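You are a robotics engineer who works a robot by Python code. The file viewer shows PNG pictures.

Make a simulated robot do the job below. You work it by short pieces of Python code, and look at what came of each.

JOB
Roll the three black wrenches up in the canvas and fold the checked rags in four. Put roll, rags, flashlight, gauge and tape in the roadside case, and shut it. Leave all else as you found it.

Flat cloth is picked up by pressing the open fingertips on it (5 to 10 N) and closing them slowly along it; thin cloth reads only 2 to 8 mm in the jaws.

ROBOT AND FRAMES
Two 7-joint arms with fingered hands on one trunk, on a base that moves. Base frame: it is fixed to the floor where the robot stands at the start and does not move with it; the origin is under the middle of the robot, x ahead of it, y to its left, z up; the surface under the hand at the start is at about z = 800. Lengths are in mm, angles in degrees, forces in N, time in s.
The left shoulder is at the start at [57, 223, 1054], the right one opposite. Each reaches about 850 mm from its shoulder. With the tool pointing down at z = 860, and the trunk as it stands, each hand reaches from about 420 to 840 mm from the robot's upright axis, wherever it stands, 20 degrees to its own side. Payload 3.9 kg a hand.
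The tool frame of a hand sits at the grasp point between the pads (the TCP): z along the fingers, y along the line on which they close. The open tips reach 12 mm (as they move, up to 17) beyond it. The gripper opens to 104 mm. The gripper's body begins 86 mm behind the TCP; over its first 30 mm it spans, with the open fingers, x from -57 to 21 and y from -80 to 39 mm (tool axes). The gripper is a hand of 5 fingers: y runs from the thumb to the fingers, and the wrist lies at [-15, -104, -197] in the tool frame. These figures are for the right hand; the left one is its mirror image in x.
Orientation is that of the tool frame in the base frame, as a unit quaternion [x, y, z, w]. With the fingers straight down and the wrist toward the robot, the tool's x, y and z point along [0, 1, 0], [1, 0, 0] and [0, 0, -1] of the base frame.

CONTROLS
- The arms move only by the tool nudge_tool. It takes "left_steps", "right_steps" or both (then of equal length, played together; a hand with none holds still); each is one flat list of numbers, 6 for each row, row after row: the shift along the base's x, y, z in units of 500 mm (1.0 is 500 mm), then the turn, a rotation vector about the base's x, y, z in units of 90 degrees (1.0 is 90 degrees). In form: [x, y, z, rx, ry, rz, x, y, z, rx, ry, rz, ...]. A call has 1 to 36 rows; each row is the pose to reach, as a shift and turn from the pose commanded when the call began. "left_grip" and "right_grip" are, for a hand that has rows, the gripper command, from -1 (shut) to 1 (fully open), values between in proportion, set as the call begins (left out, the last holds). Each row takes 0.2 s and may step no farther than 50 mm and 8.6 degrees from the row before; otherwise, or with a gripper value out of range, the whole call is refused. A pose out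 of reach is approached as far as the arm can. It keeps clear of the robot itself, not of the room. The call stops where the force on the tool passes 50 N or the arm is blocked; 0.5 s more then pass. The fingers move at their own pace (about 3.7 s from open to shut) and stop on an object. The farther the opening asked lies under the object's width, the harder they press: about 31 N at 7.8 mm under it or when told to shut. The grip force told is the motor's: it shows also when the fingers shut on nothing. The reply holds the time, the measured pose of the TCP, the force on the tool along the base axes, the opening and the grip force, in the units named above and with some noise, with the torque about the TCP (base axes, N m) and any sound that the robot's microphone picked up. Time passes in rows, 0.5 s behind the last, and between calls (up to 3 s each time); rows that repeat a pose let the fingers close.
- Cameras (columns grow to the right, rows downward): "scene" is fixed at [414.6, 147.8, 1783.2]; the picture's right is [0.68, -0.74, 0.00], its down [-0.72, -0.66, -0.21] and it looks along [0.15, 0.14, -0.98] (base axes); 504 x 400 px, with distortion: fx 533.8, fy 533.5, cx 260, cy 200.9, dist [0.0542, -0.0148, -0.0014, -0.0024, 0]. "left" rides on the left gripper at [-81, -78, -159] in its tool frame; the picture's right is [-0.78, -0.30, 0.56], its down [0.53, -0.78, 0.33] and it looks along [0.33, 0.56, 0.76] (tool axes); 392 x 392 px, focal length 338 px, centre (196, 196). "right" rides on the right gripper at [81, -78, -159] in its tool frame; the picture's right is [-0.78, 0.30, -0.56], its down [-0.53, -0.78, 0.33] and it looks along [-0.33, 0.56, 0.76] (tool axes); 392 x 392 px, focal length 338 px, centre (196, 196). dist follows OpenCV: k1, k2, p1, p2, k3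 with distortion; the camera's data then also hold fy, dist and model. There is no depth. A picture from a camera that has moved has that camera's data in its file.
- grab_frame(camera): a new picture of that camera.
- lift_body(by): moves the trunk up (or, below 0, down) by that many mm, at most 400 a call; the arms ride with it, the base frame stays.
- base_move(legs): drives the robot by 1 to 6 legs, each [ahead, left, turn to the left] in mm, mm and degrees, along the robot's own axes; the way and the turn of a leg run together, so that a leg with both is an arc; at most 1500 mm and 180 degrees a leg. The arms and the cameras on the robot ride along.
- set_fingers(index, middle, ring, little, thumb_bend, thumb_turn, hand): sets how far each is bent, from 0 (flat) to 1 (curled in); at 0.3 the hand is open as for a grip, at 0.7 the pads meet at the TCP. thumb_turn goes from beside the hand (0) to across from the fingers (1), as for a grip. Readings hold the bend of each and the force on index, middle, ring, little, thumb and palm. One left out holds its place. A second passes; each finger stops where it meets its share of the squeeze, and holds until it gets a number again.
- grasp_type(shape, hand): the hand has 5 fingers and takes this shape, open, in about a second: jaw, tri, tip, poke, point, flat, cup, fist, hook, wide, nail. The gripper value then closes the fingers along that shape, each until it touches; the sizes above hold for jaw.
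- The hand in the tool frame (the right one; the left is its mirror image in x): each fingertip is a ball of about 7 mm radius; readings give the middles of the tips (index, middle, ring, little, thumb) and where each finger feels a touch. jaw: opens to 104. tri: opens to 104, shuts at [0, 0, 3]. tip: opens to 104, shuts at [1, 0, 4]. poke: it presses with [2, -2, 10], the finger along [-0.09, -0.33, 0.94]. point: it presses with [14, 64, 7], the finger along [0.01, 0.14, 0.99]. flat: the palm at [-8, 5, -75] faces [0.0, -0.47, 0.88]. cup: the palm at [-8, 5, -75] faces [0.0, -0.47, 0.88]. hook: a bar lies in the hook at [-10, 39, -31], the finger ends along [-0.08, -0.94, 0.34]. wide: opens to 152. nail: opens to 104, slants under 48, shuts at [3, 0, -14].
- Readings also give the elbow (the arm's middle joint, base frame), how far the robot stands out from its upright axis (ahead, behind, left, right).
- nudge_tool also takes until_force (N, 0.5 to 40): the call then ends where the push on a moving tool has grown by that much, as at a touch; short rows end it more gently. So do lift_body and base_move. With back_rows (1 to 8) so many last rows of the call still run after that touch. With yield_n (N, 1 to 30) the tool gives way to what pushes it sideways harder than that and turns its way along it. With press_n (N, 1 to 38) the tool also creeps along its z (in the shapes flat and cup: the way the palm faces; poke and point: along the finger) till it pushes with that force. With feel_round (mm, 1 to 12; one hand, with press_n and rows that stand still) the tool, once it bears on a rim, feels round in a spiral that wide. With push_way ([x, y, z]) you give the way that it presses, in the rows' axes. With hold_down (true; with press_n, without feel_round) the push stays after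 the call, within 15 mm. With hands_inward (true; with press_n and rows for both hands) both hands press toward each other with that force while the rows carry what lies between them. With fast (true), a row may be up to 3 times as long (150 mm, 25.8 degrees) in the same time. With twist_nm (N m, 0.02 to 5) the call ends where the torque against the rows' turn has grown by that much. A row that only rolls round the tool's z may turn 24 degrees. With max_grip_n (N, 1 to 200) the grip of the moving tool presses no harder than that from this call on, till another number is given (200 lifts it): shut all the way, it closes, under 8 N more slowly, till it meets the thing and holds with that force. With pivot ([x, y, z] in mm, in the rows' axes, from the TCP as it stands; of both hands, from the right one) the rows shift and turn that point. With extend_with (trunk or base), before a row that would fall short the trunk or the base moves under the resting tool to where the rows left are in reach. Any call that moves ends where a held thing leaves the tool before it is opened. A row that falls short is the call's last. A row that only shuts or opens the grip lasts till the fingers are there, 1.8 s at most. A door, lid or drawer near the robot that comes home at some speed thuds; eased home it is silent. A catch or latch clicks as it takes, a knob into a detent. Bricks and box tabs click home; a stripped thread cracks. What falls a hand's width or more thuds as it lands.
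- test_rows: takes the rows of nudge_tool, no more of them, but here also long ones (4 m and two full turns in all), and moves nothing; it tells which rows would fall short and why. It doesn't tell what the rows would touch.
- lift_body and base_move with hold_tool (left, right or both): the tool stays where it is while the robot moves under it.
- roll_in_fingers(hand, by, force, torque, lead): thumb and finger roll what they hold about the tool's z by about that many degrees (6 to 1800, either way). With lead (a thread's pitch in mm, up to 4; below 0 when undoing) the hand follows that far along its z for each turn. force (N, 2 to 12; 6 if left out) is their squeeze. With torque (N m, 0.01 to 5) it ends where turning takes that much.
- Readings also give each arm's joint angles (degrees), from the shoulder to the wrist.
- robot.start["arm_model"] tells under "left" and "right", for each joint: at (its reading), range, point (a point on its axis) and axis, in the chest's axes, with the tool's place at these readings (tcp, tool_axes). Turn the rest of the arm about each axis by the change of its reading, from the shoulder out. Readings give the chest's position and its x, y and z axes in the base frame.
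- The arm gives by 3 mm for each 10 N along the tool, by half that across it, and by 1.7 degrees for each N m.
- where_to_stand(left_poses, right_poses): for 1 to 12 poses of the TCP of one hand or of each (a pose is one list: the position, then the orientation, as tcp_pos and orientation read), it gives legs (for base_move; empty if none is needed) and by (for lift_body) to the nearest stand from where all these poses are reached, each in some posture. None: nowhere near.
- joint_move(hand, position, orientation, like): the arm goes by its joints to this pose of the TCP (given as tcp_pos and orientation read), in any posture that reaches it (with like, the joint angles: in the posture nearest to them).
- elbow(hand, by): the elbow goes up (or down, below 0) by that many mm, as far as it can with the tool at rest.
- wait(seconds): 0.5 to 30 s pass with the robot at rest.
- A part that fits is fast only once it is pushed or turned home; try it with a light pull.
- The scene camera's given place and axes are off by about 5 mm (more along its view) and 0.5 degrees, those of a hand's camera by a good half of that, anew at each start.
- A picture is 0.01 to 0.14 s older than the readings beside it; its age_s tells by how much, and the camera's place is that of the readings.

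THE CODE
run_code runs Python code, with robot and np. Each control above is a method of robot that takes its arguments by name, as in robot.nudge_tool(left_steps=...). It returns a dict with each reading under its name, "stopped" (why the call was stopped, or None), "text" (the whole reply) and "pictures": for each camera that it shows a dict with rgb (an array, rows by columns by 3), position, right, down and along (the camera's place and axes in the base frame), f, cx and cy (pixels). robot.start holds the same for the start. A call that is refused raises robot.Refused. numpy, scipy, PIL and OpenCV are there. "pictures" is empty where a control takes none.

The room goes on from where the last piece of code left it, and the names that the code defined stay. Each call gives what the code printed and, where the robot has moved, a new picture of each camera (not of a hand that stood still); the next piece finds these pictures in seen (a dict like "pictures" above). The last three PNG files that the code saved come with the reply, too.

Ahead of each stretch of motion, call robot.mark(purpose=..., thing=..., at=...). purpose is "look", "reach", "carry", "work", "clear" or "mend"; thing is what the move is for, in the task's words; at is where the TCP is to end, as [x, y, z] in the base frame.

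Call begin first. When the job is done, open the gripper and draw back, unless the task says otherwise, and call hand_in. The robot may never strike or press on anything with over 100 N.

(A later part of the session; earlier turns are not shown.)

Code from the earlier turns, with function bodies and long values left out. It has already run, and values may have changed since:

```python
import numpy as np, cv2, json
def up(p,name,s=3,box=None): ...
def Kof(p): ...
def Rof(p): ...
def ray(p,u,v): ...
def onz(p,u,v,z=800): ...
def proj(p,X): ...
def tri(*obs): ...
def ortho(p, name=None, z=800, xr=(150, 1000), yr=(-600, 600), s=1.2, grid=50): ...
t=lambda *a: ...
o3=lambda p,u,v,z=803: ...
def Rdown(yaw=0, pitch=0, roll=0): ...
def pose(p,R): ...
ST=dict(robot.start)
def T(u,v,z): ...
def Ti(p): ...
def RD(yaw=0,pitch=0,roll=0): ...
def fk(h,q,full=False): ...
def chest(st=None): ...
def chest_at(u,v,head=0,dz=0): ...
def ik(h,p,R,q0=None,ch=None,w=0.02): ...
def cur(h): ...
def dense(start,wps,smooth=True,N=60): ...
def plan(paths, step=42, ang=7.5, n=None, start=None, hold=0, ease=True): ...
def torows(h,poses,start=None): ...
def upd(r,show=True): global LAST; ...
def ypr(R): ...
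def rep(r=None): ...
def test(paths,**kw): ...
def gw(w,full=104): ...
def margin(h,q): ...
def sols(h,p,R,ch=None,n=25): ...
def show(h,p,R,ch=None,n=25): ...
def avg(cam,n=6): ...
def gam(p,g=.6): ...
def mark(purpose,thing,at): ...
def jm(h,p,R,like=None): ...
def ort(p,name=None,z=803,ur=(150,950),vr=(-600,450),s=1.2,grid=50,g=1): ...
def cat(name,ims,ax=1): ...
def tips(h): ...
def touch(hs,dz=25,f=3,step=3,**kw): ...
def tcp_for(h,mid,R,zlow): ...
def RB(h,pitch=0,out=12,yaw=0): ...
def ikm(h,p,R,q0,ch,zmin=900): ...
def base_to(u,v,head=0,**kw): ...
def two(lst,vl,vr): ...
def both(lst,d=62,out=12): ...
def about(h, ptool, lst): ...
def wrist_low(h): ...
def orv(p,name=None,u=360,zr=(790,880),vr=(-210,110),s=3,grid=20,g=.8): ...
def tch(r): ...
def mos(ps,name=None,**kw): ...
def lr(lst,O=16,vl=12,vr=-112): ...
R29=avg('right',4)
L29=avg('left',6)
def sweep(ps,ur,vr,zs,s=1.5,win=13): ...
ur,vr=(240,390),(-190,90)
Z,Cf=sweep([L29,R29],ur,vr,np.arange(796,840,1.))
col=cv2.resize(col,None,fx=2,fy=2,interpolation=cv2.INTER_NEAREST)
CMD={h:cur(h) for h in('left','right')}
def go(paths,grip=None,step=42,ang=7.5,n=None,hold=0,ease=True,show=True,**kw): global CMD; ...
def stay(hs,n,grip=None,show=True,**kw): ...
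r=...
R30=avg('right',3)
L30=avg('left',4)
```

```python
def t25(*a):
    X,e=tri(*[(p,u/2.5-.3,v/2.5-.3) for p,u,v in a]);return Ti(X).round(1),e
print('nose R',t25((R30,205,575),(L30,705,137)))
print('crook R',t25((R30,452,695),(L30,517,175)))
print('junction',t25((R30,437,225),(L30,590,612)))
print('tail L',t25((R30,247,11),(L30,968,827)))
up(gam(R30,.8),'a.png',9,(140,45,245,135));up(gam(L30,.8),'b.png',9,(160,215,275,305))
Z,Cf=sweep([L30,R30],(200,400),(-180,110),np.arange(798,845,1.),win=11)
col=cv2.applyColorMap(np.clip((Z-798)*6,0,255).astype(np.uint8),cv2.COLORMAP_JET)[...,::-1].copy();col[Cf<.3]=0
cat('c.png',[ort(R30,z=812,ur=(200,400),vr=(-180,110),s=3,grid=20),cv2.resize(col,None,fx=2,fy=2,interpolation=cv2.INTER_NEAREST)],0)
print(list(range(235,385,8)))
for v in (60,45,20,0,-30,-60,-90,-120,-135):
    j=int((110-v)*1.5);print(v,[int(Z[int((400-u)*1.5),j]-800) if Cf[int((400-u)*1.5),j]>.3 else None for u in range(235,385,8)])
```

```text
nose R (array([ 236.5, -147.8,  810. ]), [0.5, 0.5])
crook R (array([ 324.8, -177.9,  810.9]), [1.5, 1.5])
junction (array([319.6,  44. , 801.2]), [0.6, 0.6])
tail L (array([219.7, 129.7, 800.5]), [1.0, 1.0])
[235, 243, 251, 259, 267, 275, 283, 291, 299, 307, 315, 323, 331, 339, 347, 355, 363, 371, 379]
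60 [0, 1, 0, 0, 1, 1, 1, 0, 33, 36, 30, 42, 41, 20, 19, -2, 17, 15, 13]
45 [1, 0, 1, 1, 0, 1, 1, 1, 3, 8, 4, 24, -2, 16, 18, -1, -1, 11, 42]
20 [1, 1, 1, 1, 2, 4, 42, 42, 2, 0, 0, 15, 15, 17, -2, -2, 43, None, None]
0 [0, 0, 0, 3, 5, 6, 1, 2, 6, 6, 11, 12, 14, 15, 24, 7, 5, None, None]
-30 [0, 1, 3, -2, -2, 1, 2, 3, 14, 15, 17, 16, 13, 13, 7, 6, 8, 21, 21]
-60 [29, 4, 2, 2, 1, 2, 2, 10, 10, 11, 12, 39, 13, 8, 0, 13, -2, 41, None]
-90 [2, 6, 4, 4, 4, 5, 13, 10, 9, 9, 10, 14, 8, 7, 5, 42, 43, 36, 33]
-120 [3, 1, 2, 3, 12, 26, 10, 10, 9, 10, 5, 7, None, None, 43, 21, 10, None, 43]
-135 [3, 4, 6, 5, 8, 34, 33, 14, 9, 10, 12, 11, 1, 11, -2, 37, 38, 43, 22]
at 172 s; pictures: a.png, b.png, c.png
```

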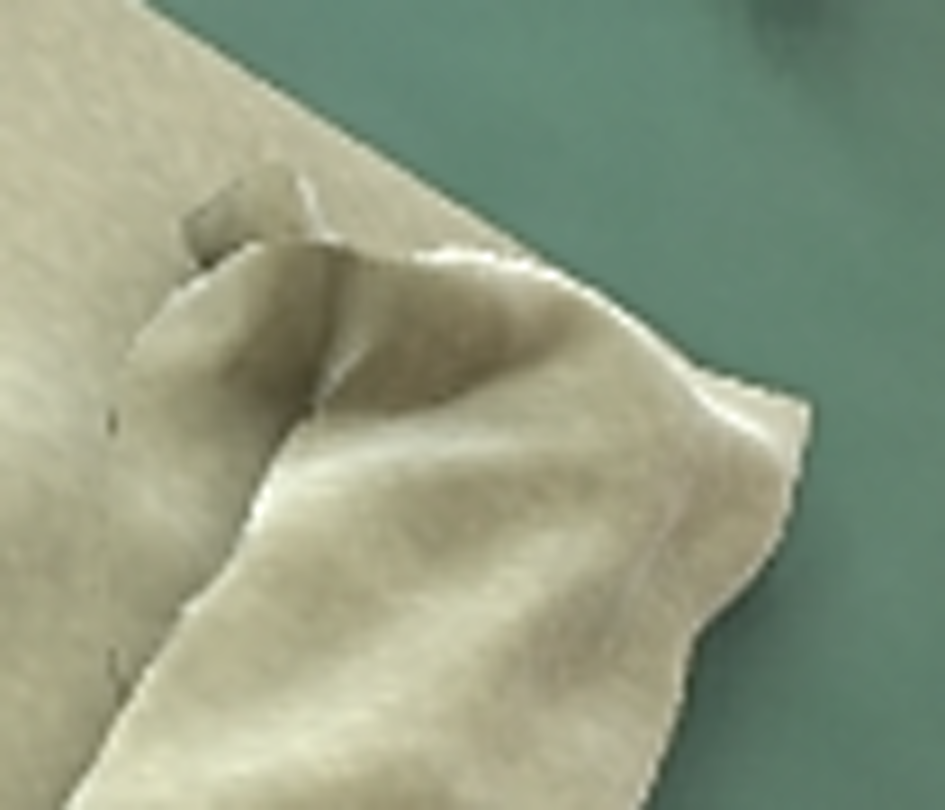

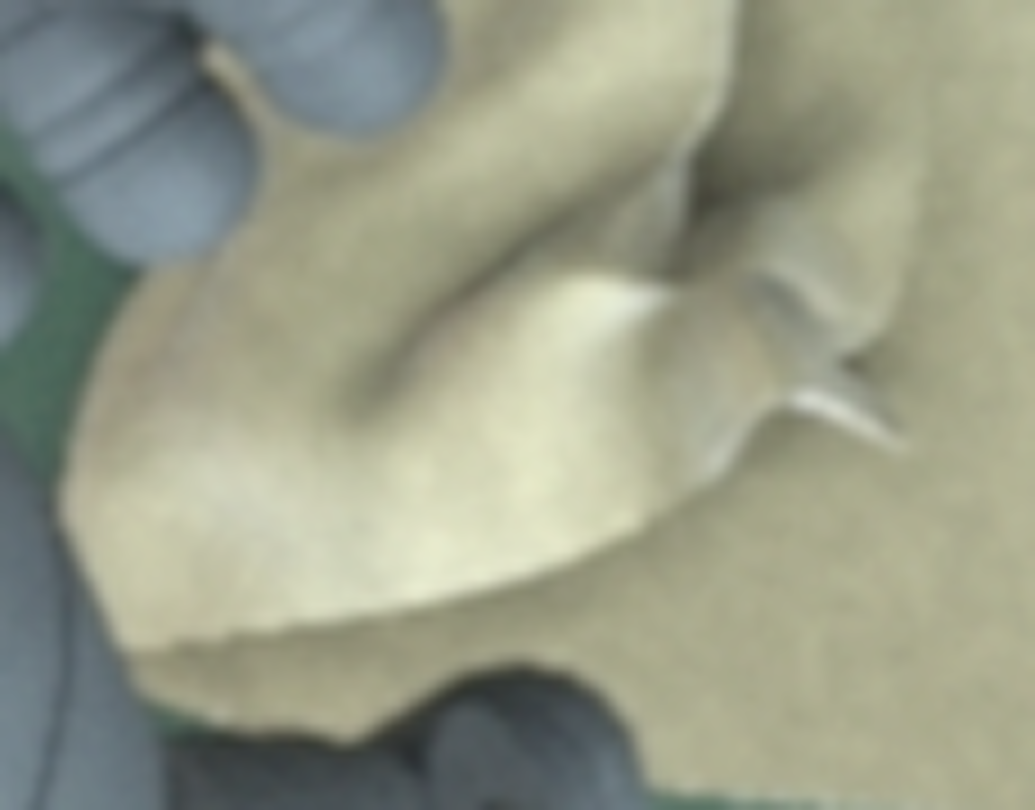

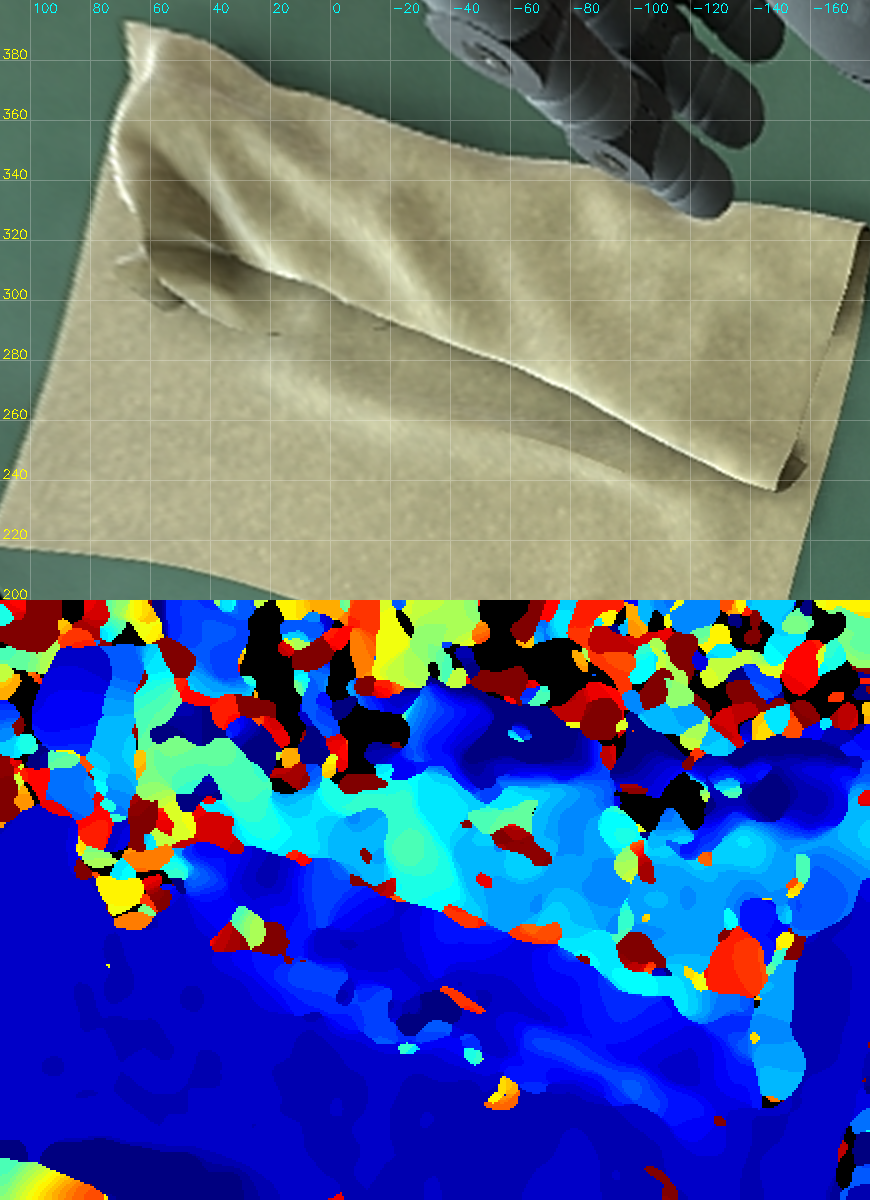

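```python
mark('mend','canvas: open the loose first turn',T(255,-130,816))
RLu=RD(-96,0,25);RRu=RD(-24,1,0)
path={'left':[(T(305,62,880),RD(-92,0,18)),(T(311,56,850),RLu),(T(312,55,821),RLu)],
      'right':[(T(262,-150,895),RD(5,0,2)),(T(256,-131,850),RRu),(T(255,-130,816),RRu)]}
r=test(path,step=22)
if 'every row' in r['text']:
    r=go(path,grip={'left':gw(34),'right':gw(30)},step=22)
    for h in('left','right'): print(tips(h)[[0,1,2,4]])
    up(avg('right',2),'a.png',2.5);up(avg('left',2),'b.png',2.5)
```

```text
16 rows: every row is in reach
left fingertips at the last pose, as now bent (base frame): [[295.0, 85.0, 815.0], [311.0, 86.0, 822.0], [323.0, 87.0, 832.0], [332.0, 85.0, 850.0], [297.0, 136.0, 818.0]]
right fingertips at the last pose, as now bent (base frame): [[300.0, -82.0, 813.0], [296.0, -99.0, 813.0], [293.0, -115.0, 817.0], [290.0, -129.0, 829.0], [249.0, -76.0, 813.0]]
t 176.2 stopped: None
  L uvz [312.2  56.3 820.9] ypr [-96.2  -0.1  25.2] F [-0.6, 0.8, -0.1] w 34.0 g 0.1 ff [0.0, 0.1, 0.0, 0.1, 0.0, 0.0]
  R uvz [ 255.2 -129.1  816.1] ypr [-23.9   0.8  -0.2] F [0.0, 0.0, 0.1] w 29.4 g 0.1 ff [0.1, 0.0, 0.0, 0.0, 0.0, 0.0]
   ["left joints allow a turn about the tool's z of: [180.0, -160.0]", "right joints allow a turn about the tool's z of: [50.0, -90.0]"]
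[[306.2  32.8 814.5]
 [320.8  31.4 822.5]
 [333.9  28.7 832.3]
 [315.9  81.  818.6]]
[[ 277.  -132.2  812.2]
 [ 270.9 -147.8  812.1]
 [ 263.6 -164.4  816.2]
 [ 234.2 -119.9  813.3]]
at 176 s; pictures: scene, right, left, a.png, b.png
```

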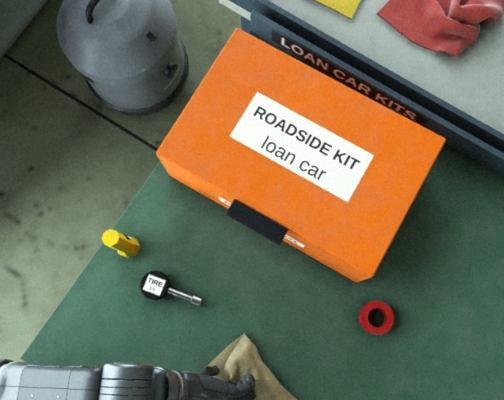

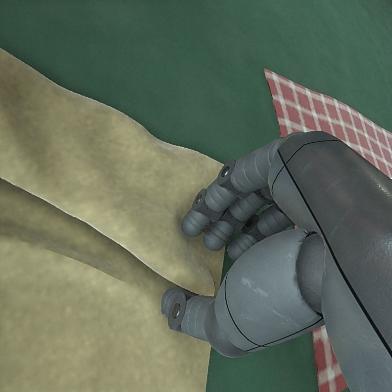

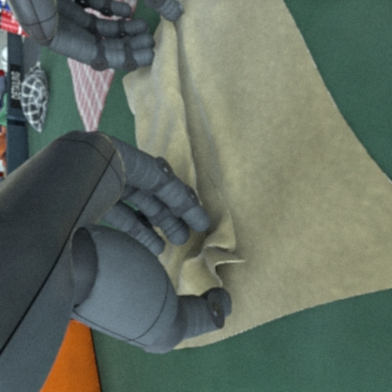

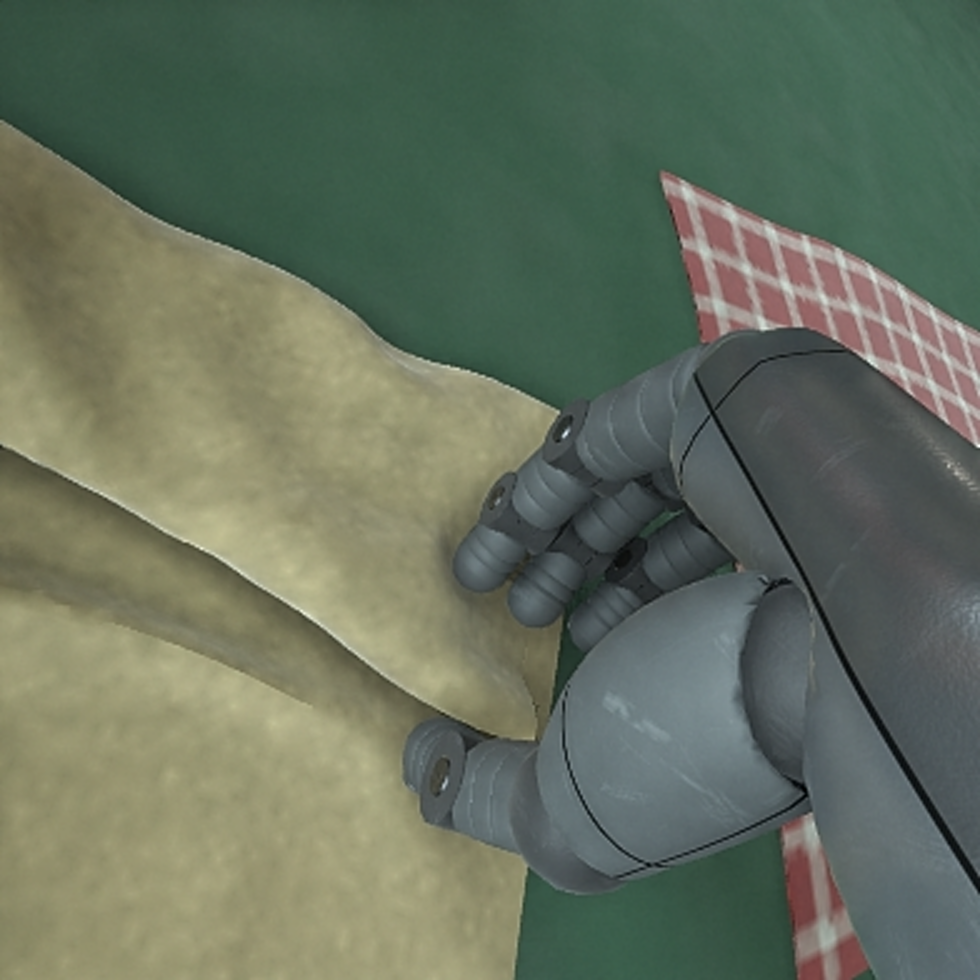

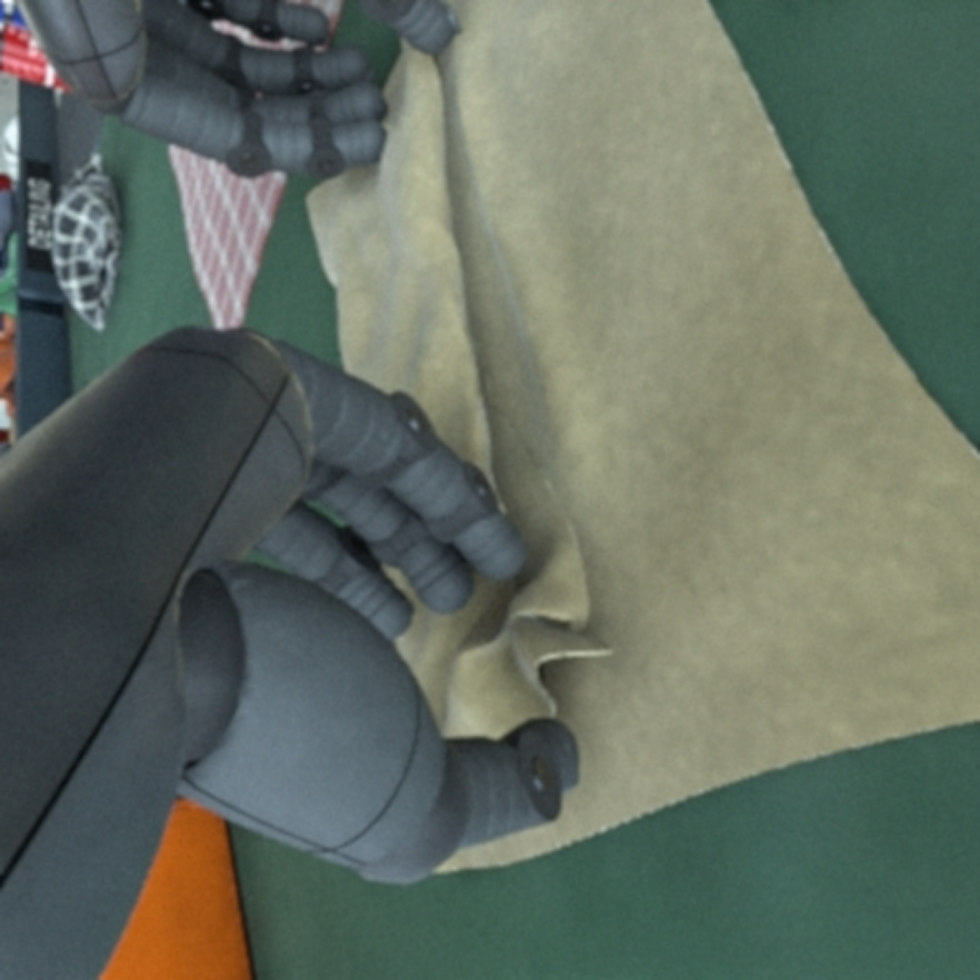

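```python
r=go({'left':[(T(312,54,819),RLu)],'right':[(T(255,-130,815),RRu)]},grip={'left':-1,'right':-1},n=2,ease=False,hold=7,max_grip_n=200);tch(r)
r=go({'left':[(T(322,52,855),RD(-98,0,20))],'right':[(T(266,-133,850),RD(-22,-4,0))]},step=10)
up(avg('right',2),'a.png',2.5);up(avg('left',2),'b.png',2.5)
```

```text
t 178.5 stopped: None
  L uvz [311.6  53.9 819.1] ypr [-96.    0.   24.8] F [-0.6, 0.8, -0.1] w 0.0 g 31.0 ff [0.0, 0.1, 0.0, 0.1, 0.1, 0.1]
  R uvz [ 255.2 -130.6  815.2] ypr [-23.9   1.    0.1] F [0.2, -0.5, 0.5] w 0.0 g 31.4 ff [0.0, 0.1, 0.0, 0.1, 0.0, 0.1]
   ["left joints allow a turn about the tool's z of: [180.0, -160.0]", "right joints allow a turn about the tool's z of: [50.0, -90.0]"]
[]
t 180.0 stopped: None
  L uvz [322.3  51.7 855.4] ypr [-97.9  -0.   20.2] F [-0.5, 0.4, -0.6] w 0.0 g 31.2 ff [0.1, 0.0, 0.0, 0.0, 0.0, 0.0]
  R uvz [ 266.1 -132.5  849.9] ypr [-22.   -3.9  -0.2] F [0.0, -0.1, -0.1] w 0.0 g 3.4 ff [0.0, 0.1, 0.0, 0.0, 0.0, 0.1]
   ["left joints allow a turn about the tool's z of: [160.0, -120.0]", "right joints allow a turn about the tool's z of: [100.0, -270.0]"]
at 180 s; pictures: scene, right, left, a.png, b.png
```

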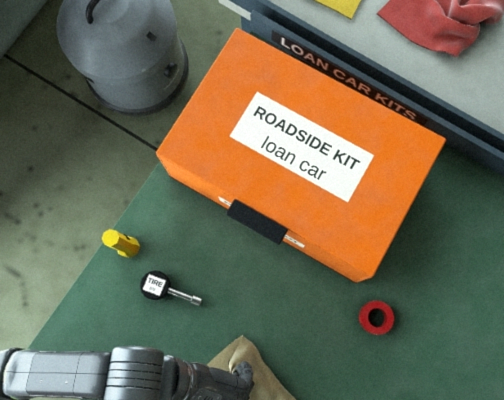

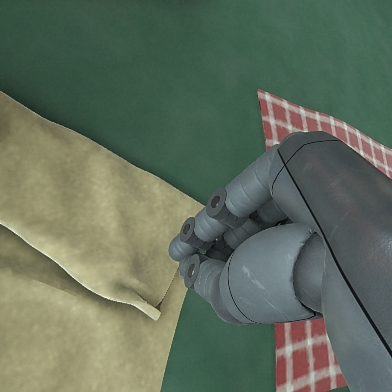

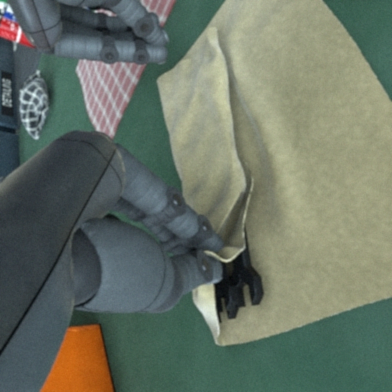

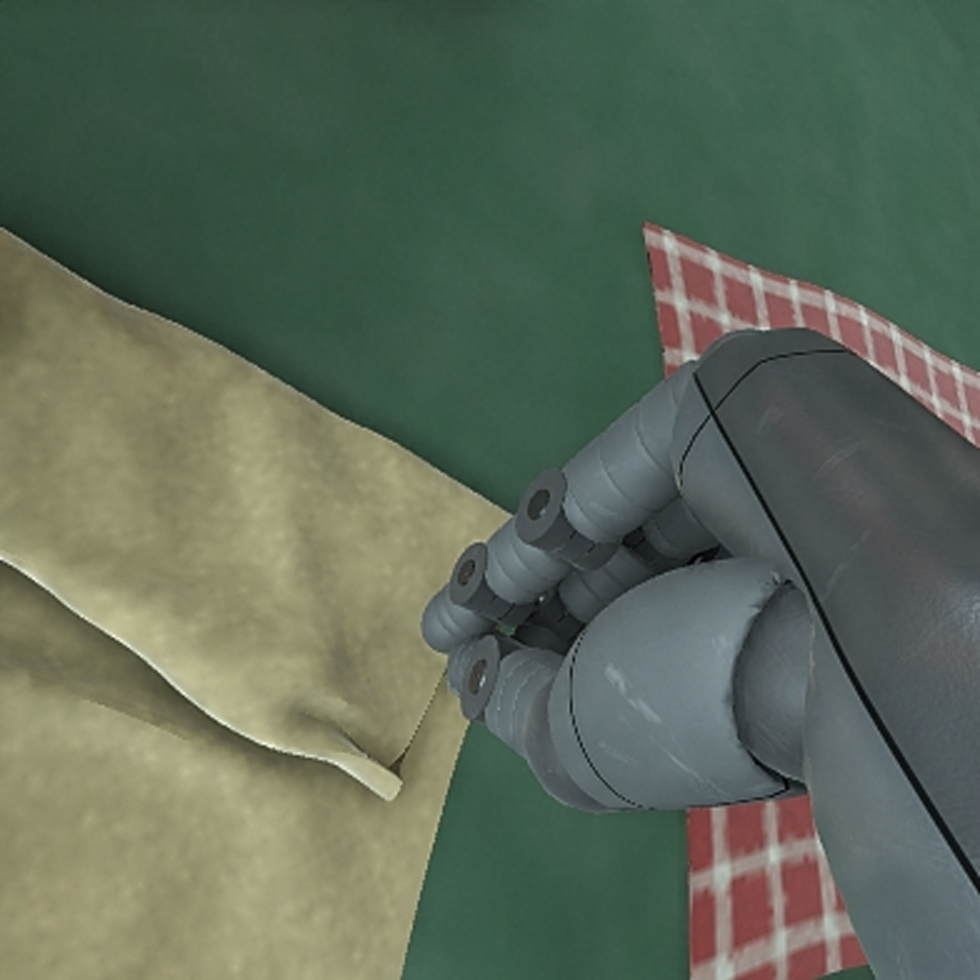

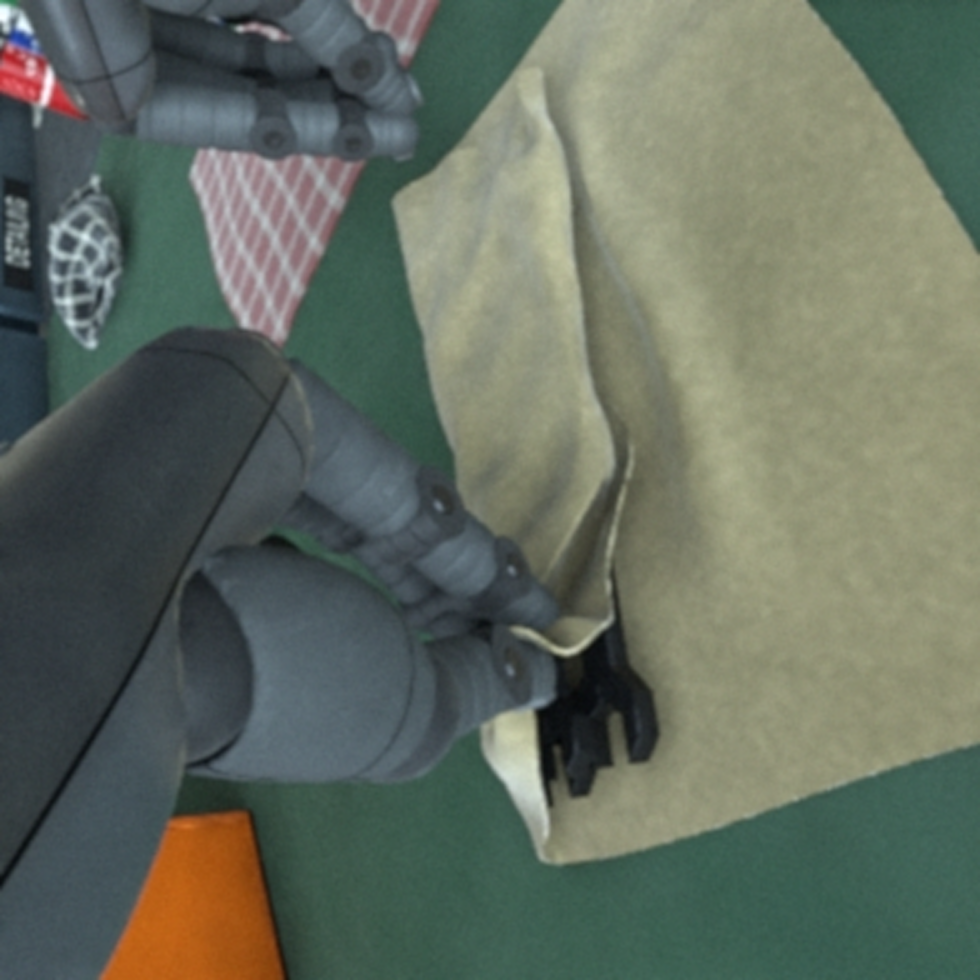

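```python
r=go({'left':[(T(360,50,882),RD(-100,0,12)),(T(415,45,890),RD(-100,0,5))],'right':[(T(262,-150,875),RD(10,0,0)),(T(260,-170,890),RD(55,0,0))]},grip={'right':gw(44)},step=16)
R31=avg('right',2);L31=avg('left',3)
up(R31,'a.png',2.5);up(L31,'b.png',2.5);up(avg('scene',3),'c.png',5,(190,270,400,400))
```

```text
t 183.4 stopped: None
  L uvz [414.8  43.7 889.4] ypr [-100.1    0.1    5.2] F [-1.0, -0.1, -0.9] w 0.0 g 31.1 ff [0.0, 0.0, 0.1, 0.1, 0.0, 0.1]
  R uvz [ 259.9 -170.9  890.4] ypr [54.7 -0.1  0.3] F [-0.1, 0.0, -0.1] w 43.9 g 0.1 ff [0.0, 0.0, 0.0, 0.1, 0.1, 0.0]
   ["left joints allow a turn about the tool's z of: [100.0, -230.0]", "right joints allow a turn about the tool's z of: [140.0, -190.0]"]
at 183 s; pictures: scene, right, left, a.png, b.png, c.png
```

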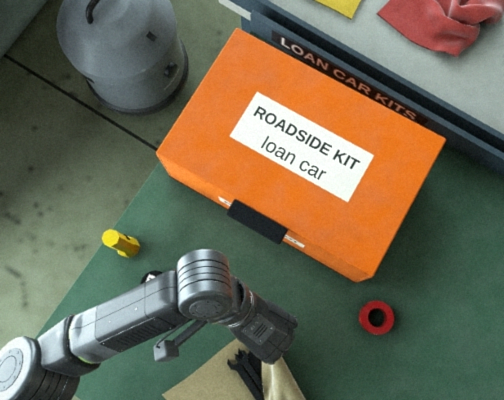

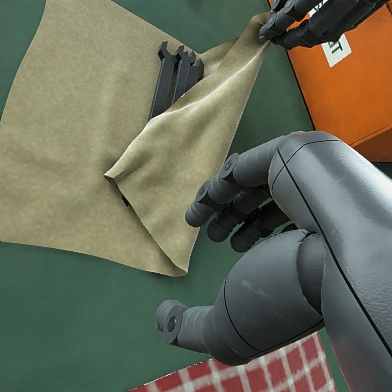

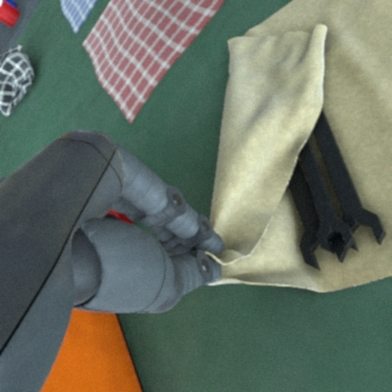

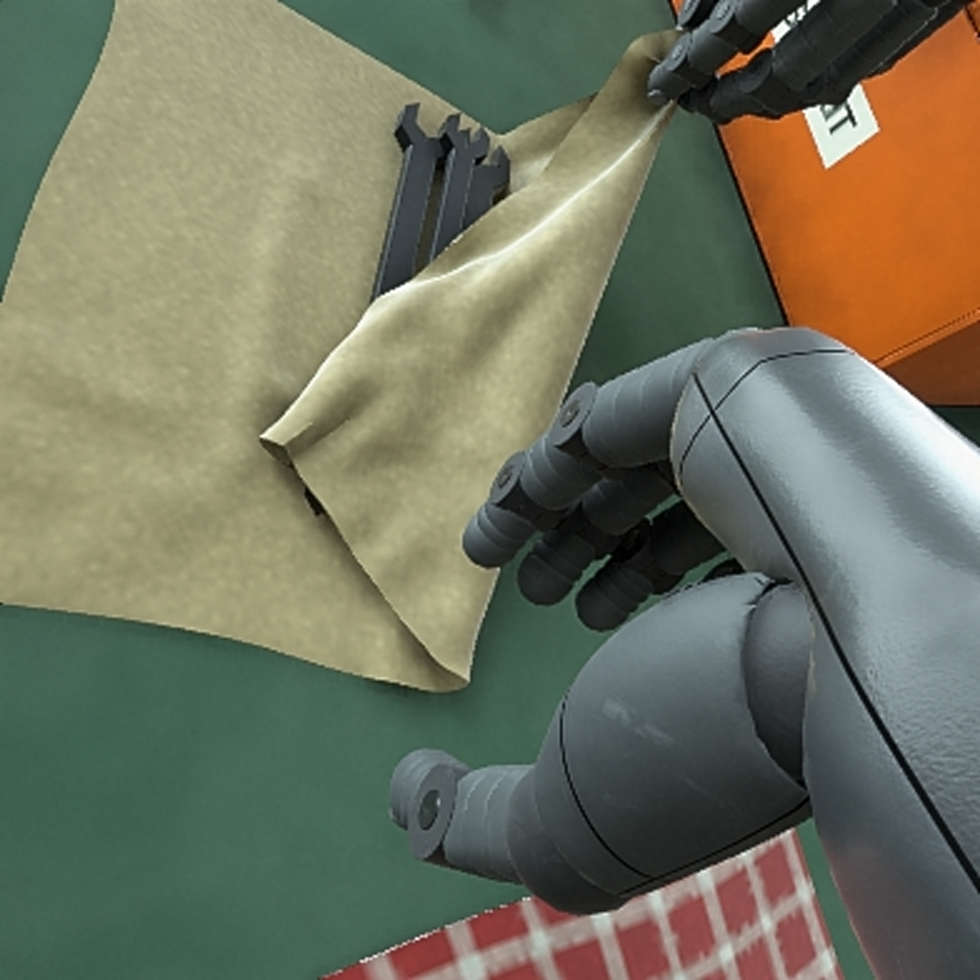

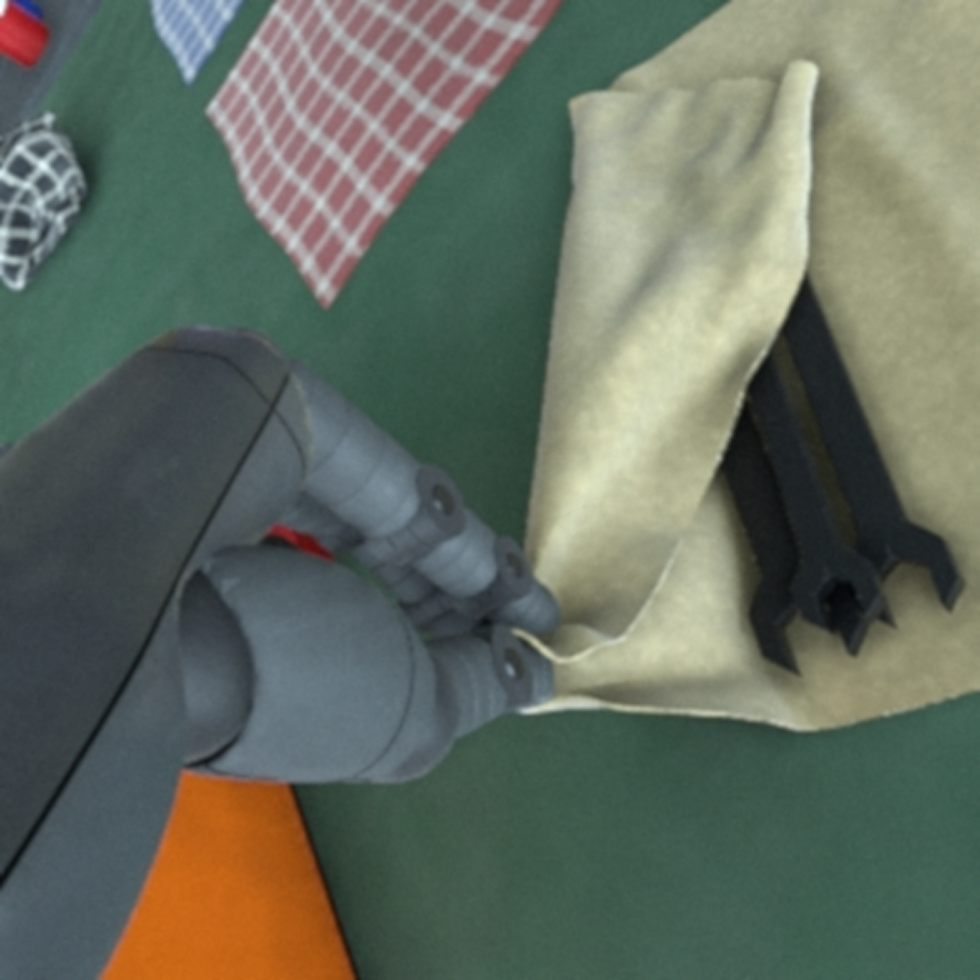

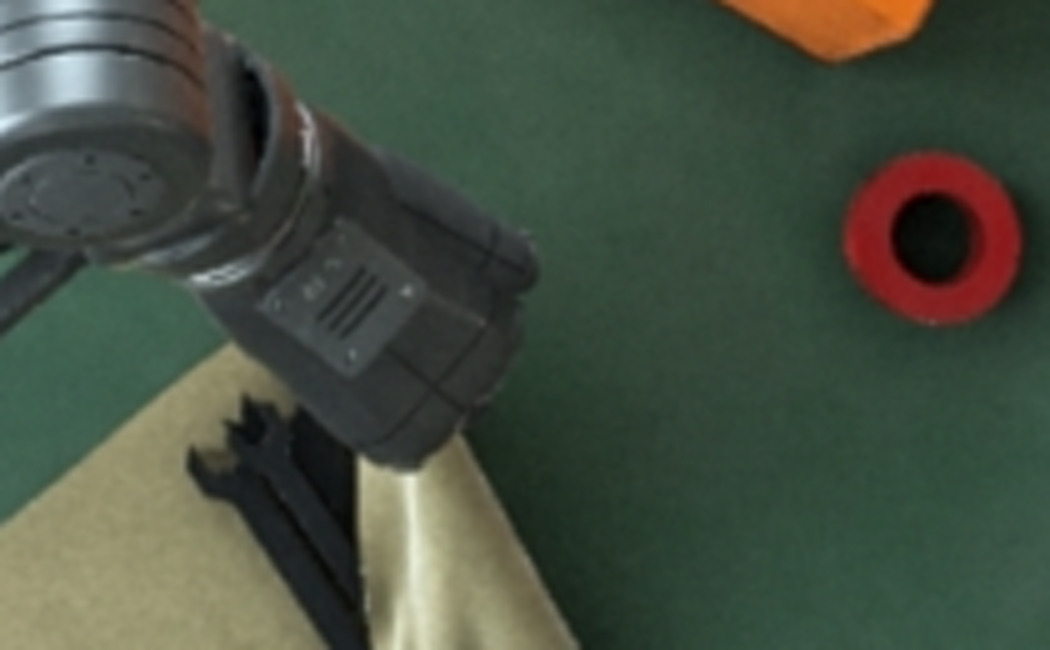

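```python
print('corner',t25((R31,262,437),(L31,805,62)))
print('crook',t25((R31,468,682),(L31,570,102)))
print('edge bend',t25((R31,375,303),(L31,806,275)))
print('w tip',t25((R31,414,104),(L31,950,610)))
Z,Cf=sweep([L31,R31],(240,400),(-170,60),np.arange(798,880,1.),win=11)
print(list(range(260,385,8)))
for v in (0,-20,-40,-55,-70,-85,-100,-120):
    j=int((60-v)*1.5);print(v,[int(Z[int((400-u)*1.5),j]-800) if Cf[int((400-u)*1.5),j]>.35 else None for u in range(260,385,8)])
cat('c.png',[ort(p,z=825,ur=(220,420),vr=(-180,110),s=2.6,grid=20) for p in (L31,R31)],1)
```

```text
corner (array([250.1, -87.8, 811.3]), [0.5, 0.5])
crook (array([ 306.5, -172.9,  811.9]), [1.1, 1.1])
edge bend (array([302. , -29.7, 807.1]), [0.9, 0.9])
w tip (array([342. ,  74. , 806.2]), [0.3, 0.3])
[260, 268, 276, 284, 292, 300, 308, 316, 324, 332, 340, 348, 356, 364, 372, 380]
0 [6, 18, 38, 23, 31, 1, 7, 6, 74, 64, 24, 26, 10, 10, 10, 11]
-20 [10, 4, 7, 13, 7, 9, 9, 10, 10, 10, 10, -1, 55, 58, 2, -2]
-40 [4, 4, 7, 4, 3, 5, 42, 23, 36, 40, 45, 46, 50, 18, 46, 47]
-55 [5, 3, 5, 6, 6, 21, 70, 25, 30, 31, 37, 42, 15, 41, 41, 44]
-70 [5, 5, 4, 18, 2, 6, 21, 55, 61, 34, 33, 28, 36, 38, 37, None]
-85 [7, 11, 11, 13, 15, 17, 1, 57, 46, 29, 27, 14, 22, 79, 13, 10]
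-100 [10, 11, 12, 11, 12, 13, 59, 47, 25, 17, -2, 72, None, 19, 8, 4]
-120 [34, 10, 51, 8, 9, 13, 34, 22, 40, 35, 26, 75, 43, 42, 61, None]
at 183 s; pictures: c.png
```

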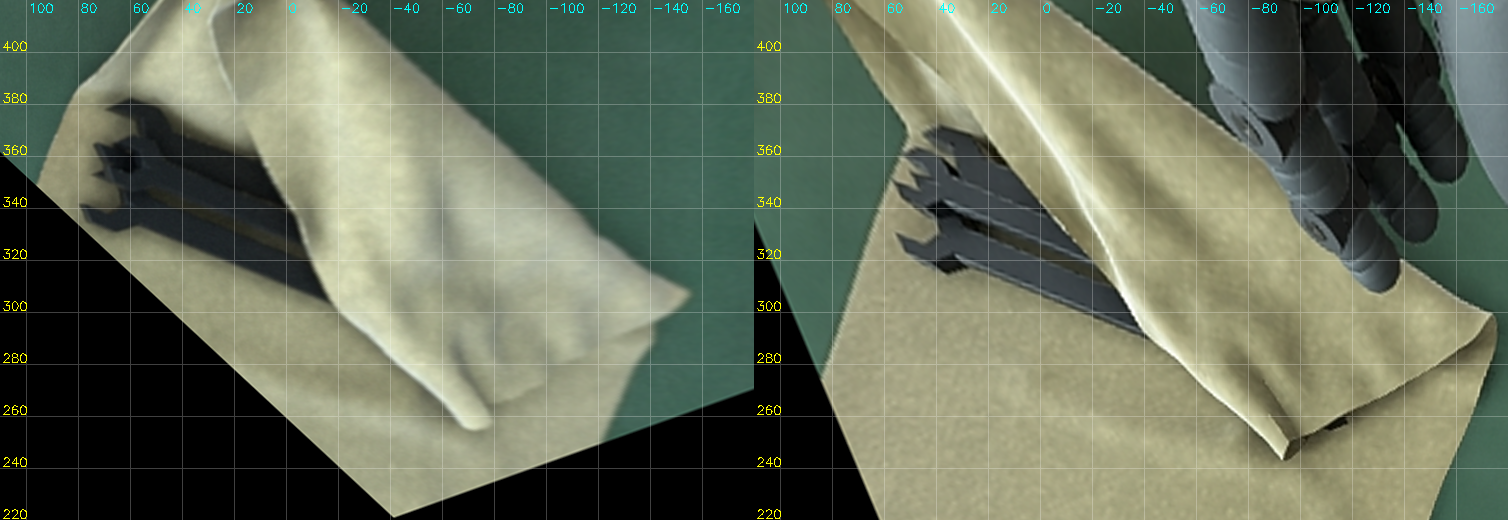

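```python
RRu=RD(-40,8,0)
path={'right':[(T(258,-100,870),RD(-15,5,0)),(T(263,-84,835),RRu),(T(263,-84,826),RRu)]}
r=test(path,step=20)
if 'every row' in r['text']:
    r=go(path,grip={'right':gw(38)},step=20,show=False)
    r=go({'right':[(T(263,-84,815),RRu)]},step=3,ease=False,until_force=2);print(tips('right')[[0,1,2,4]]);tch(r)
    up(avg('right',2),'a.png',2.5);up(avg('left',2),'b.png',2.5)
```

```text
15 rows: every row is in reach
right fingertips at the last pose, as now bent (base frame): [[302.0, -44.0, 826.0], [293.0, -59.0, 826.0], [285.0, -74.0, 829.0], [278.0, -86.0, 842.0], [248.0, -21.0, 818.0]]
t 188.7 stopped: None
  L uvz [414.8  45.  889.3] ypr [-100.1    0.2    5.2] F [-1.0, -0.2, -1.0] w 0.0 g 31.3 ff [0.1, 0.0, 0.0, 0.0, 0.0, 0.0]
  R uvz [262.8 -84.7 816.1] ypr [-40.    8.1   0.1] F [0.2, 0.1, 0.7] w 39.7 g 0.0 ff [0.1, 0.1, 0.0, 0.1, 0.0, 0.0]
   ["right joints allow a turn about the tool's z of: [30.0, -110.0]"]
[[ 286.4  -96.8  816.2]
 [ 276.8 -111.1  816.3]
 [ 264.6 -122.   818. ]
 [ 242.6  -68.2  808.8]]
[]
at 189 s; pictures: scene, right, a.png, b.png
```

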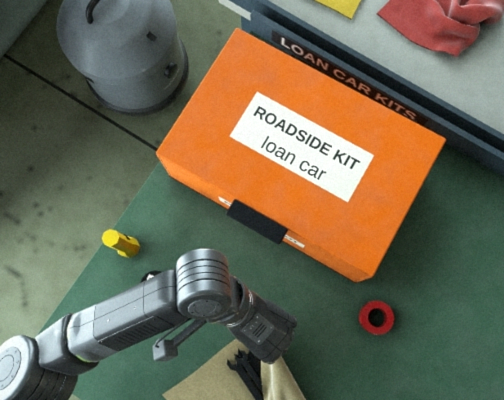

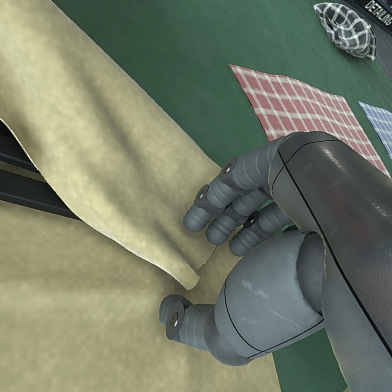

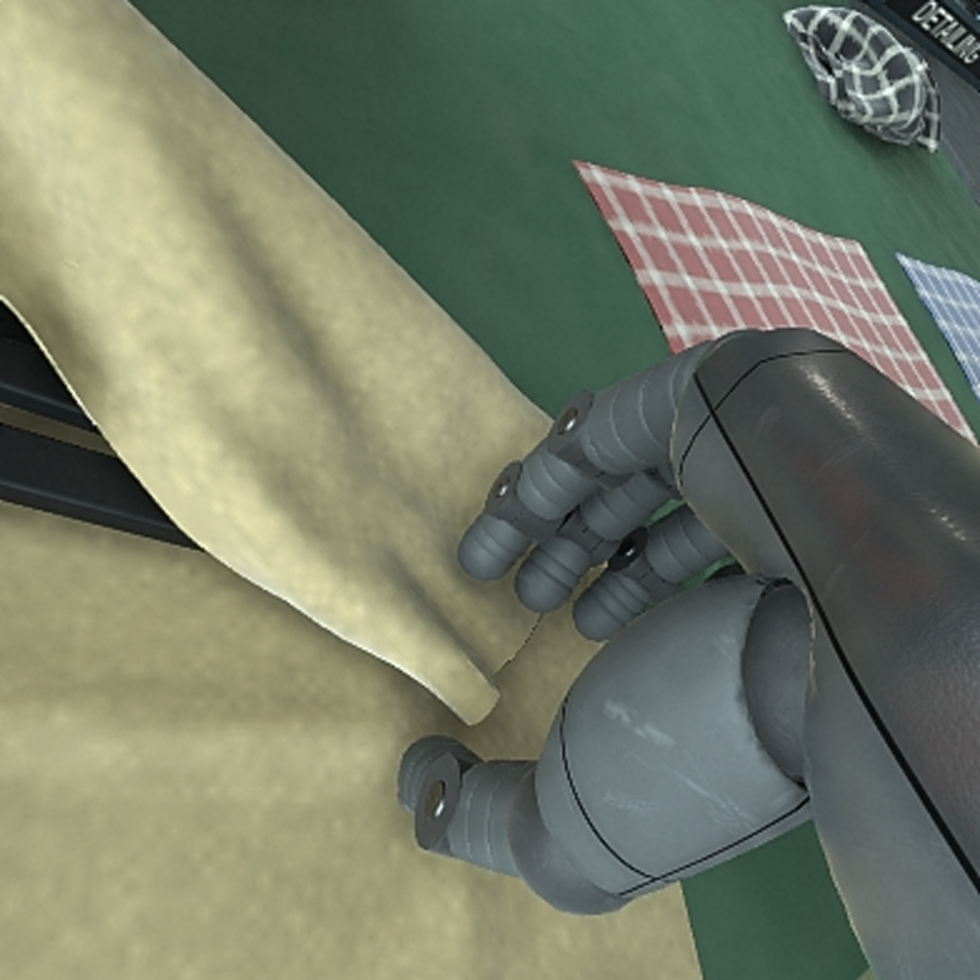

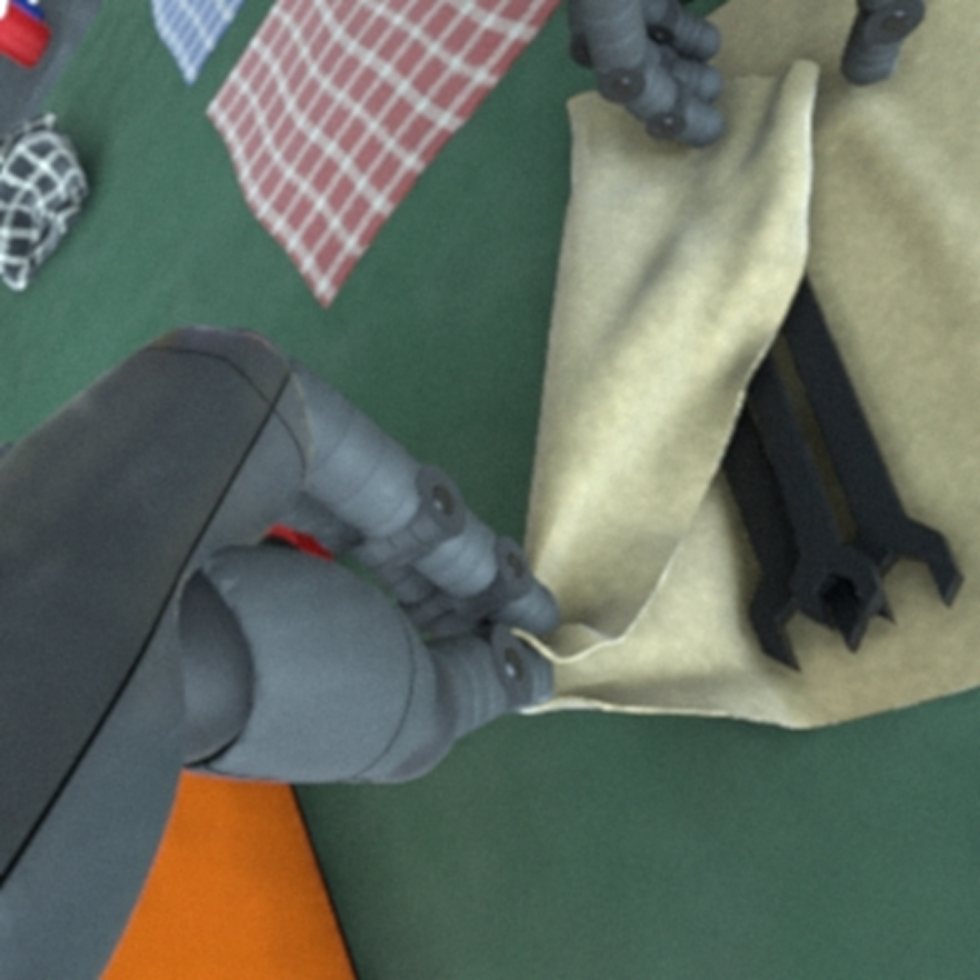

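```python
RRu=RD(-40,5,0)
r=go({'right':[(T(266,-81,819),RRu),(T(269,-77.5,816.5),RRu)]},step=3,ease=False,show=False);print(ST['right_ft_force'],tips('right')[[0,1,4]])
r=go({'right':[(T(266,-75,815),RRu)]},grip={'right':-1},n=6,ease=False,hold=4);tch(r);print(tips('right')[[0,1,4]])
r=go({'right':[(T(275,-84,852),RD(-35,0,0))]},step=10)
up(avg('right',2),'a.png',2.5);up(avg('left',2),'b.png',2.5)
```

```text
[-0.4, -1.2, 2.4] [[ 293.   -89.6  815.7]
 [ 283.4 -103.9  815.8]
 [ 248.9  -60.9  810.8]]
t 192.4 stopped: None
  L uvz [414.4  45.2 889.5] ypr [-100.1    0.2    5.2] F [-0.8, 0.0, -0.7] w 0.0 g 31.3 ff [0.0, 0.0, 0.0, 0.1, 0.1, 0.0]
  R uvz [266.8 -74.1 818.8] ypr [-40.    5.1   0.2] F [-0.5, 0.0, 9.3] w 0.0 g 31.1 ff [0.1, 0.8, 0.1, 0.1, 0.0, 0.1]
   ["right joints allow a turn about the tool's z of: [30.0, -110.0]"]
['right_touch: [-, [-6.7, 4.1, 11.1], -, -, -]']
[[278.5 -76.4 817.3]
 [265.6 -86.7 816.5]
 [264.2 -70.  813.5]]
t 193.9 stopped: None
  L uvz [414.8  44.9 889.3] ypr [-100.1    0.2    5.2] F [-0.9, -0.1, -0.6] w 0.0 g 30.9 ff [0.0, 0.0, 0.0, 0.0, 0.0, 0.0]
  R uvz [274.8 -84.5 851.1] ypr [-35.1  -0.4   0.1] F [-0.1, -0.1, -0.2] w 0.0 g 30.5 ff [0.1, 0.0, 0.0, 0.0, 0.0, 0.0]
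   ["right joints allow a turn about the tool's z of: [50.0, -280.0]"]
at 194 s; pictures: scene, right, a.png, b.png
```

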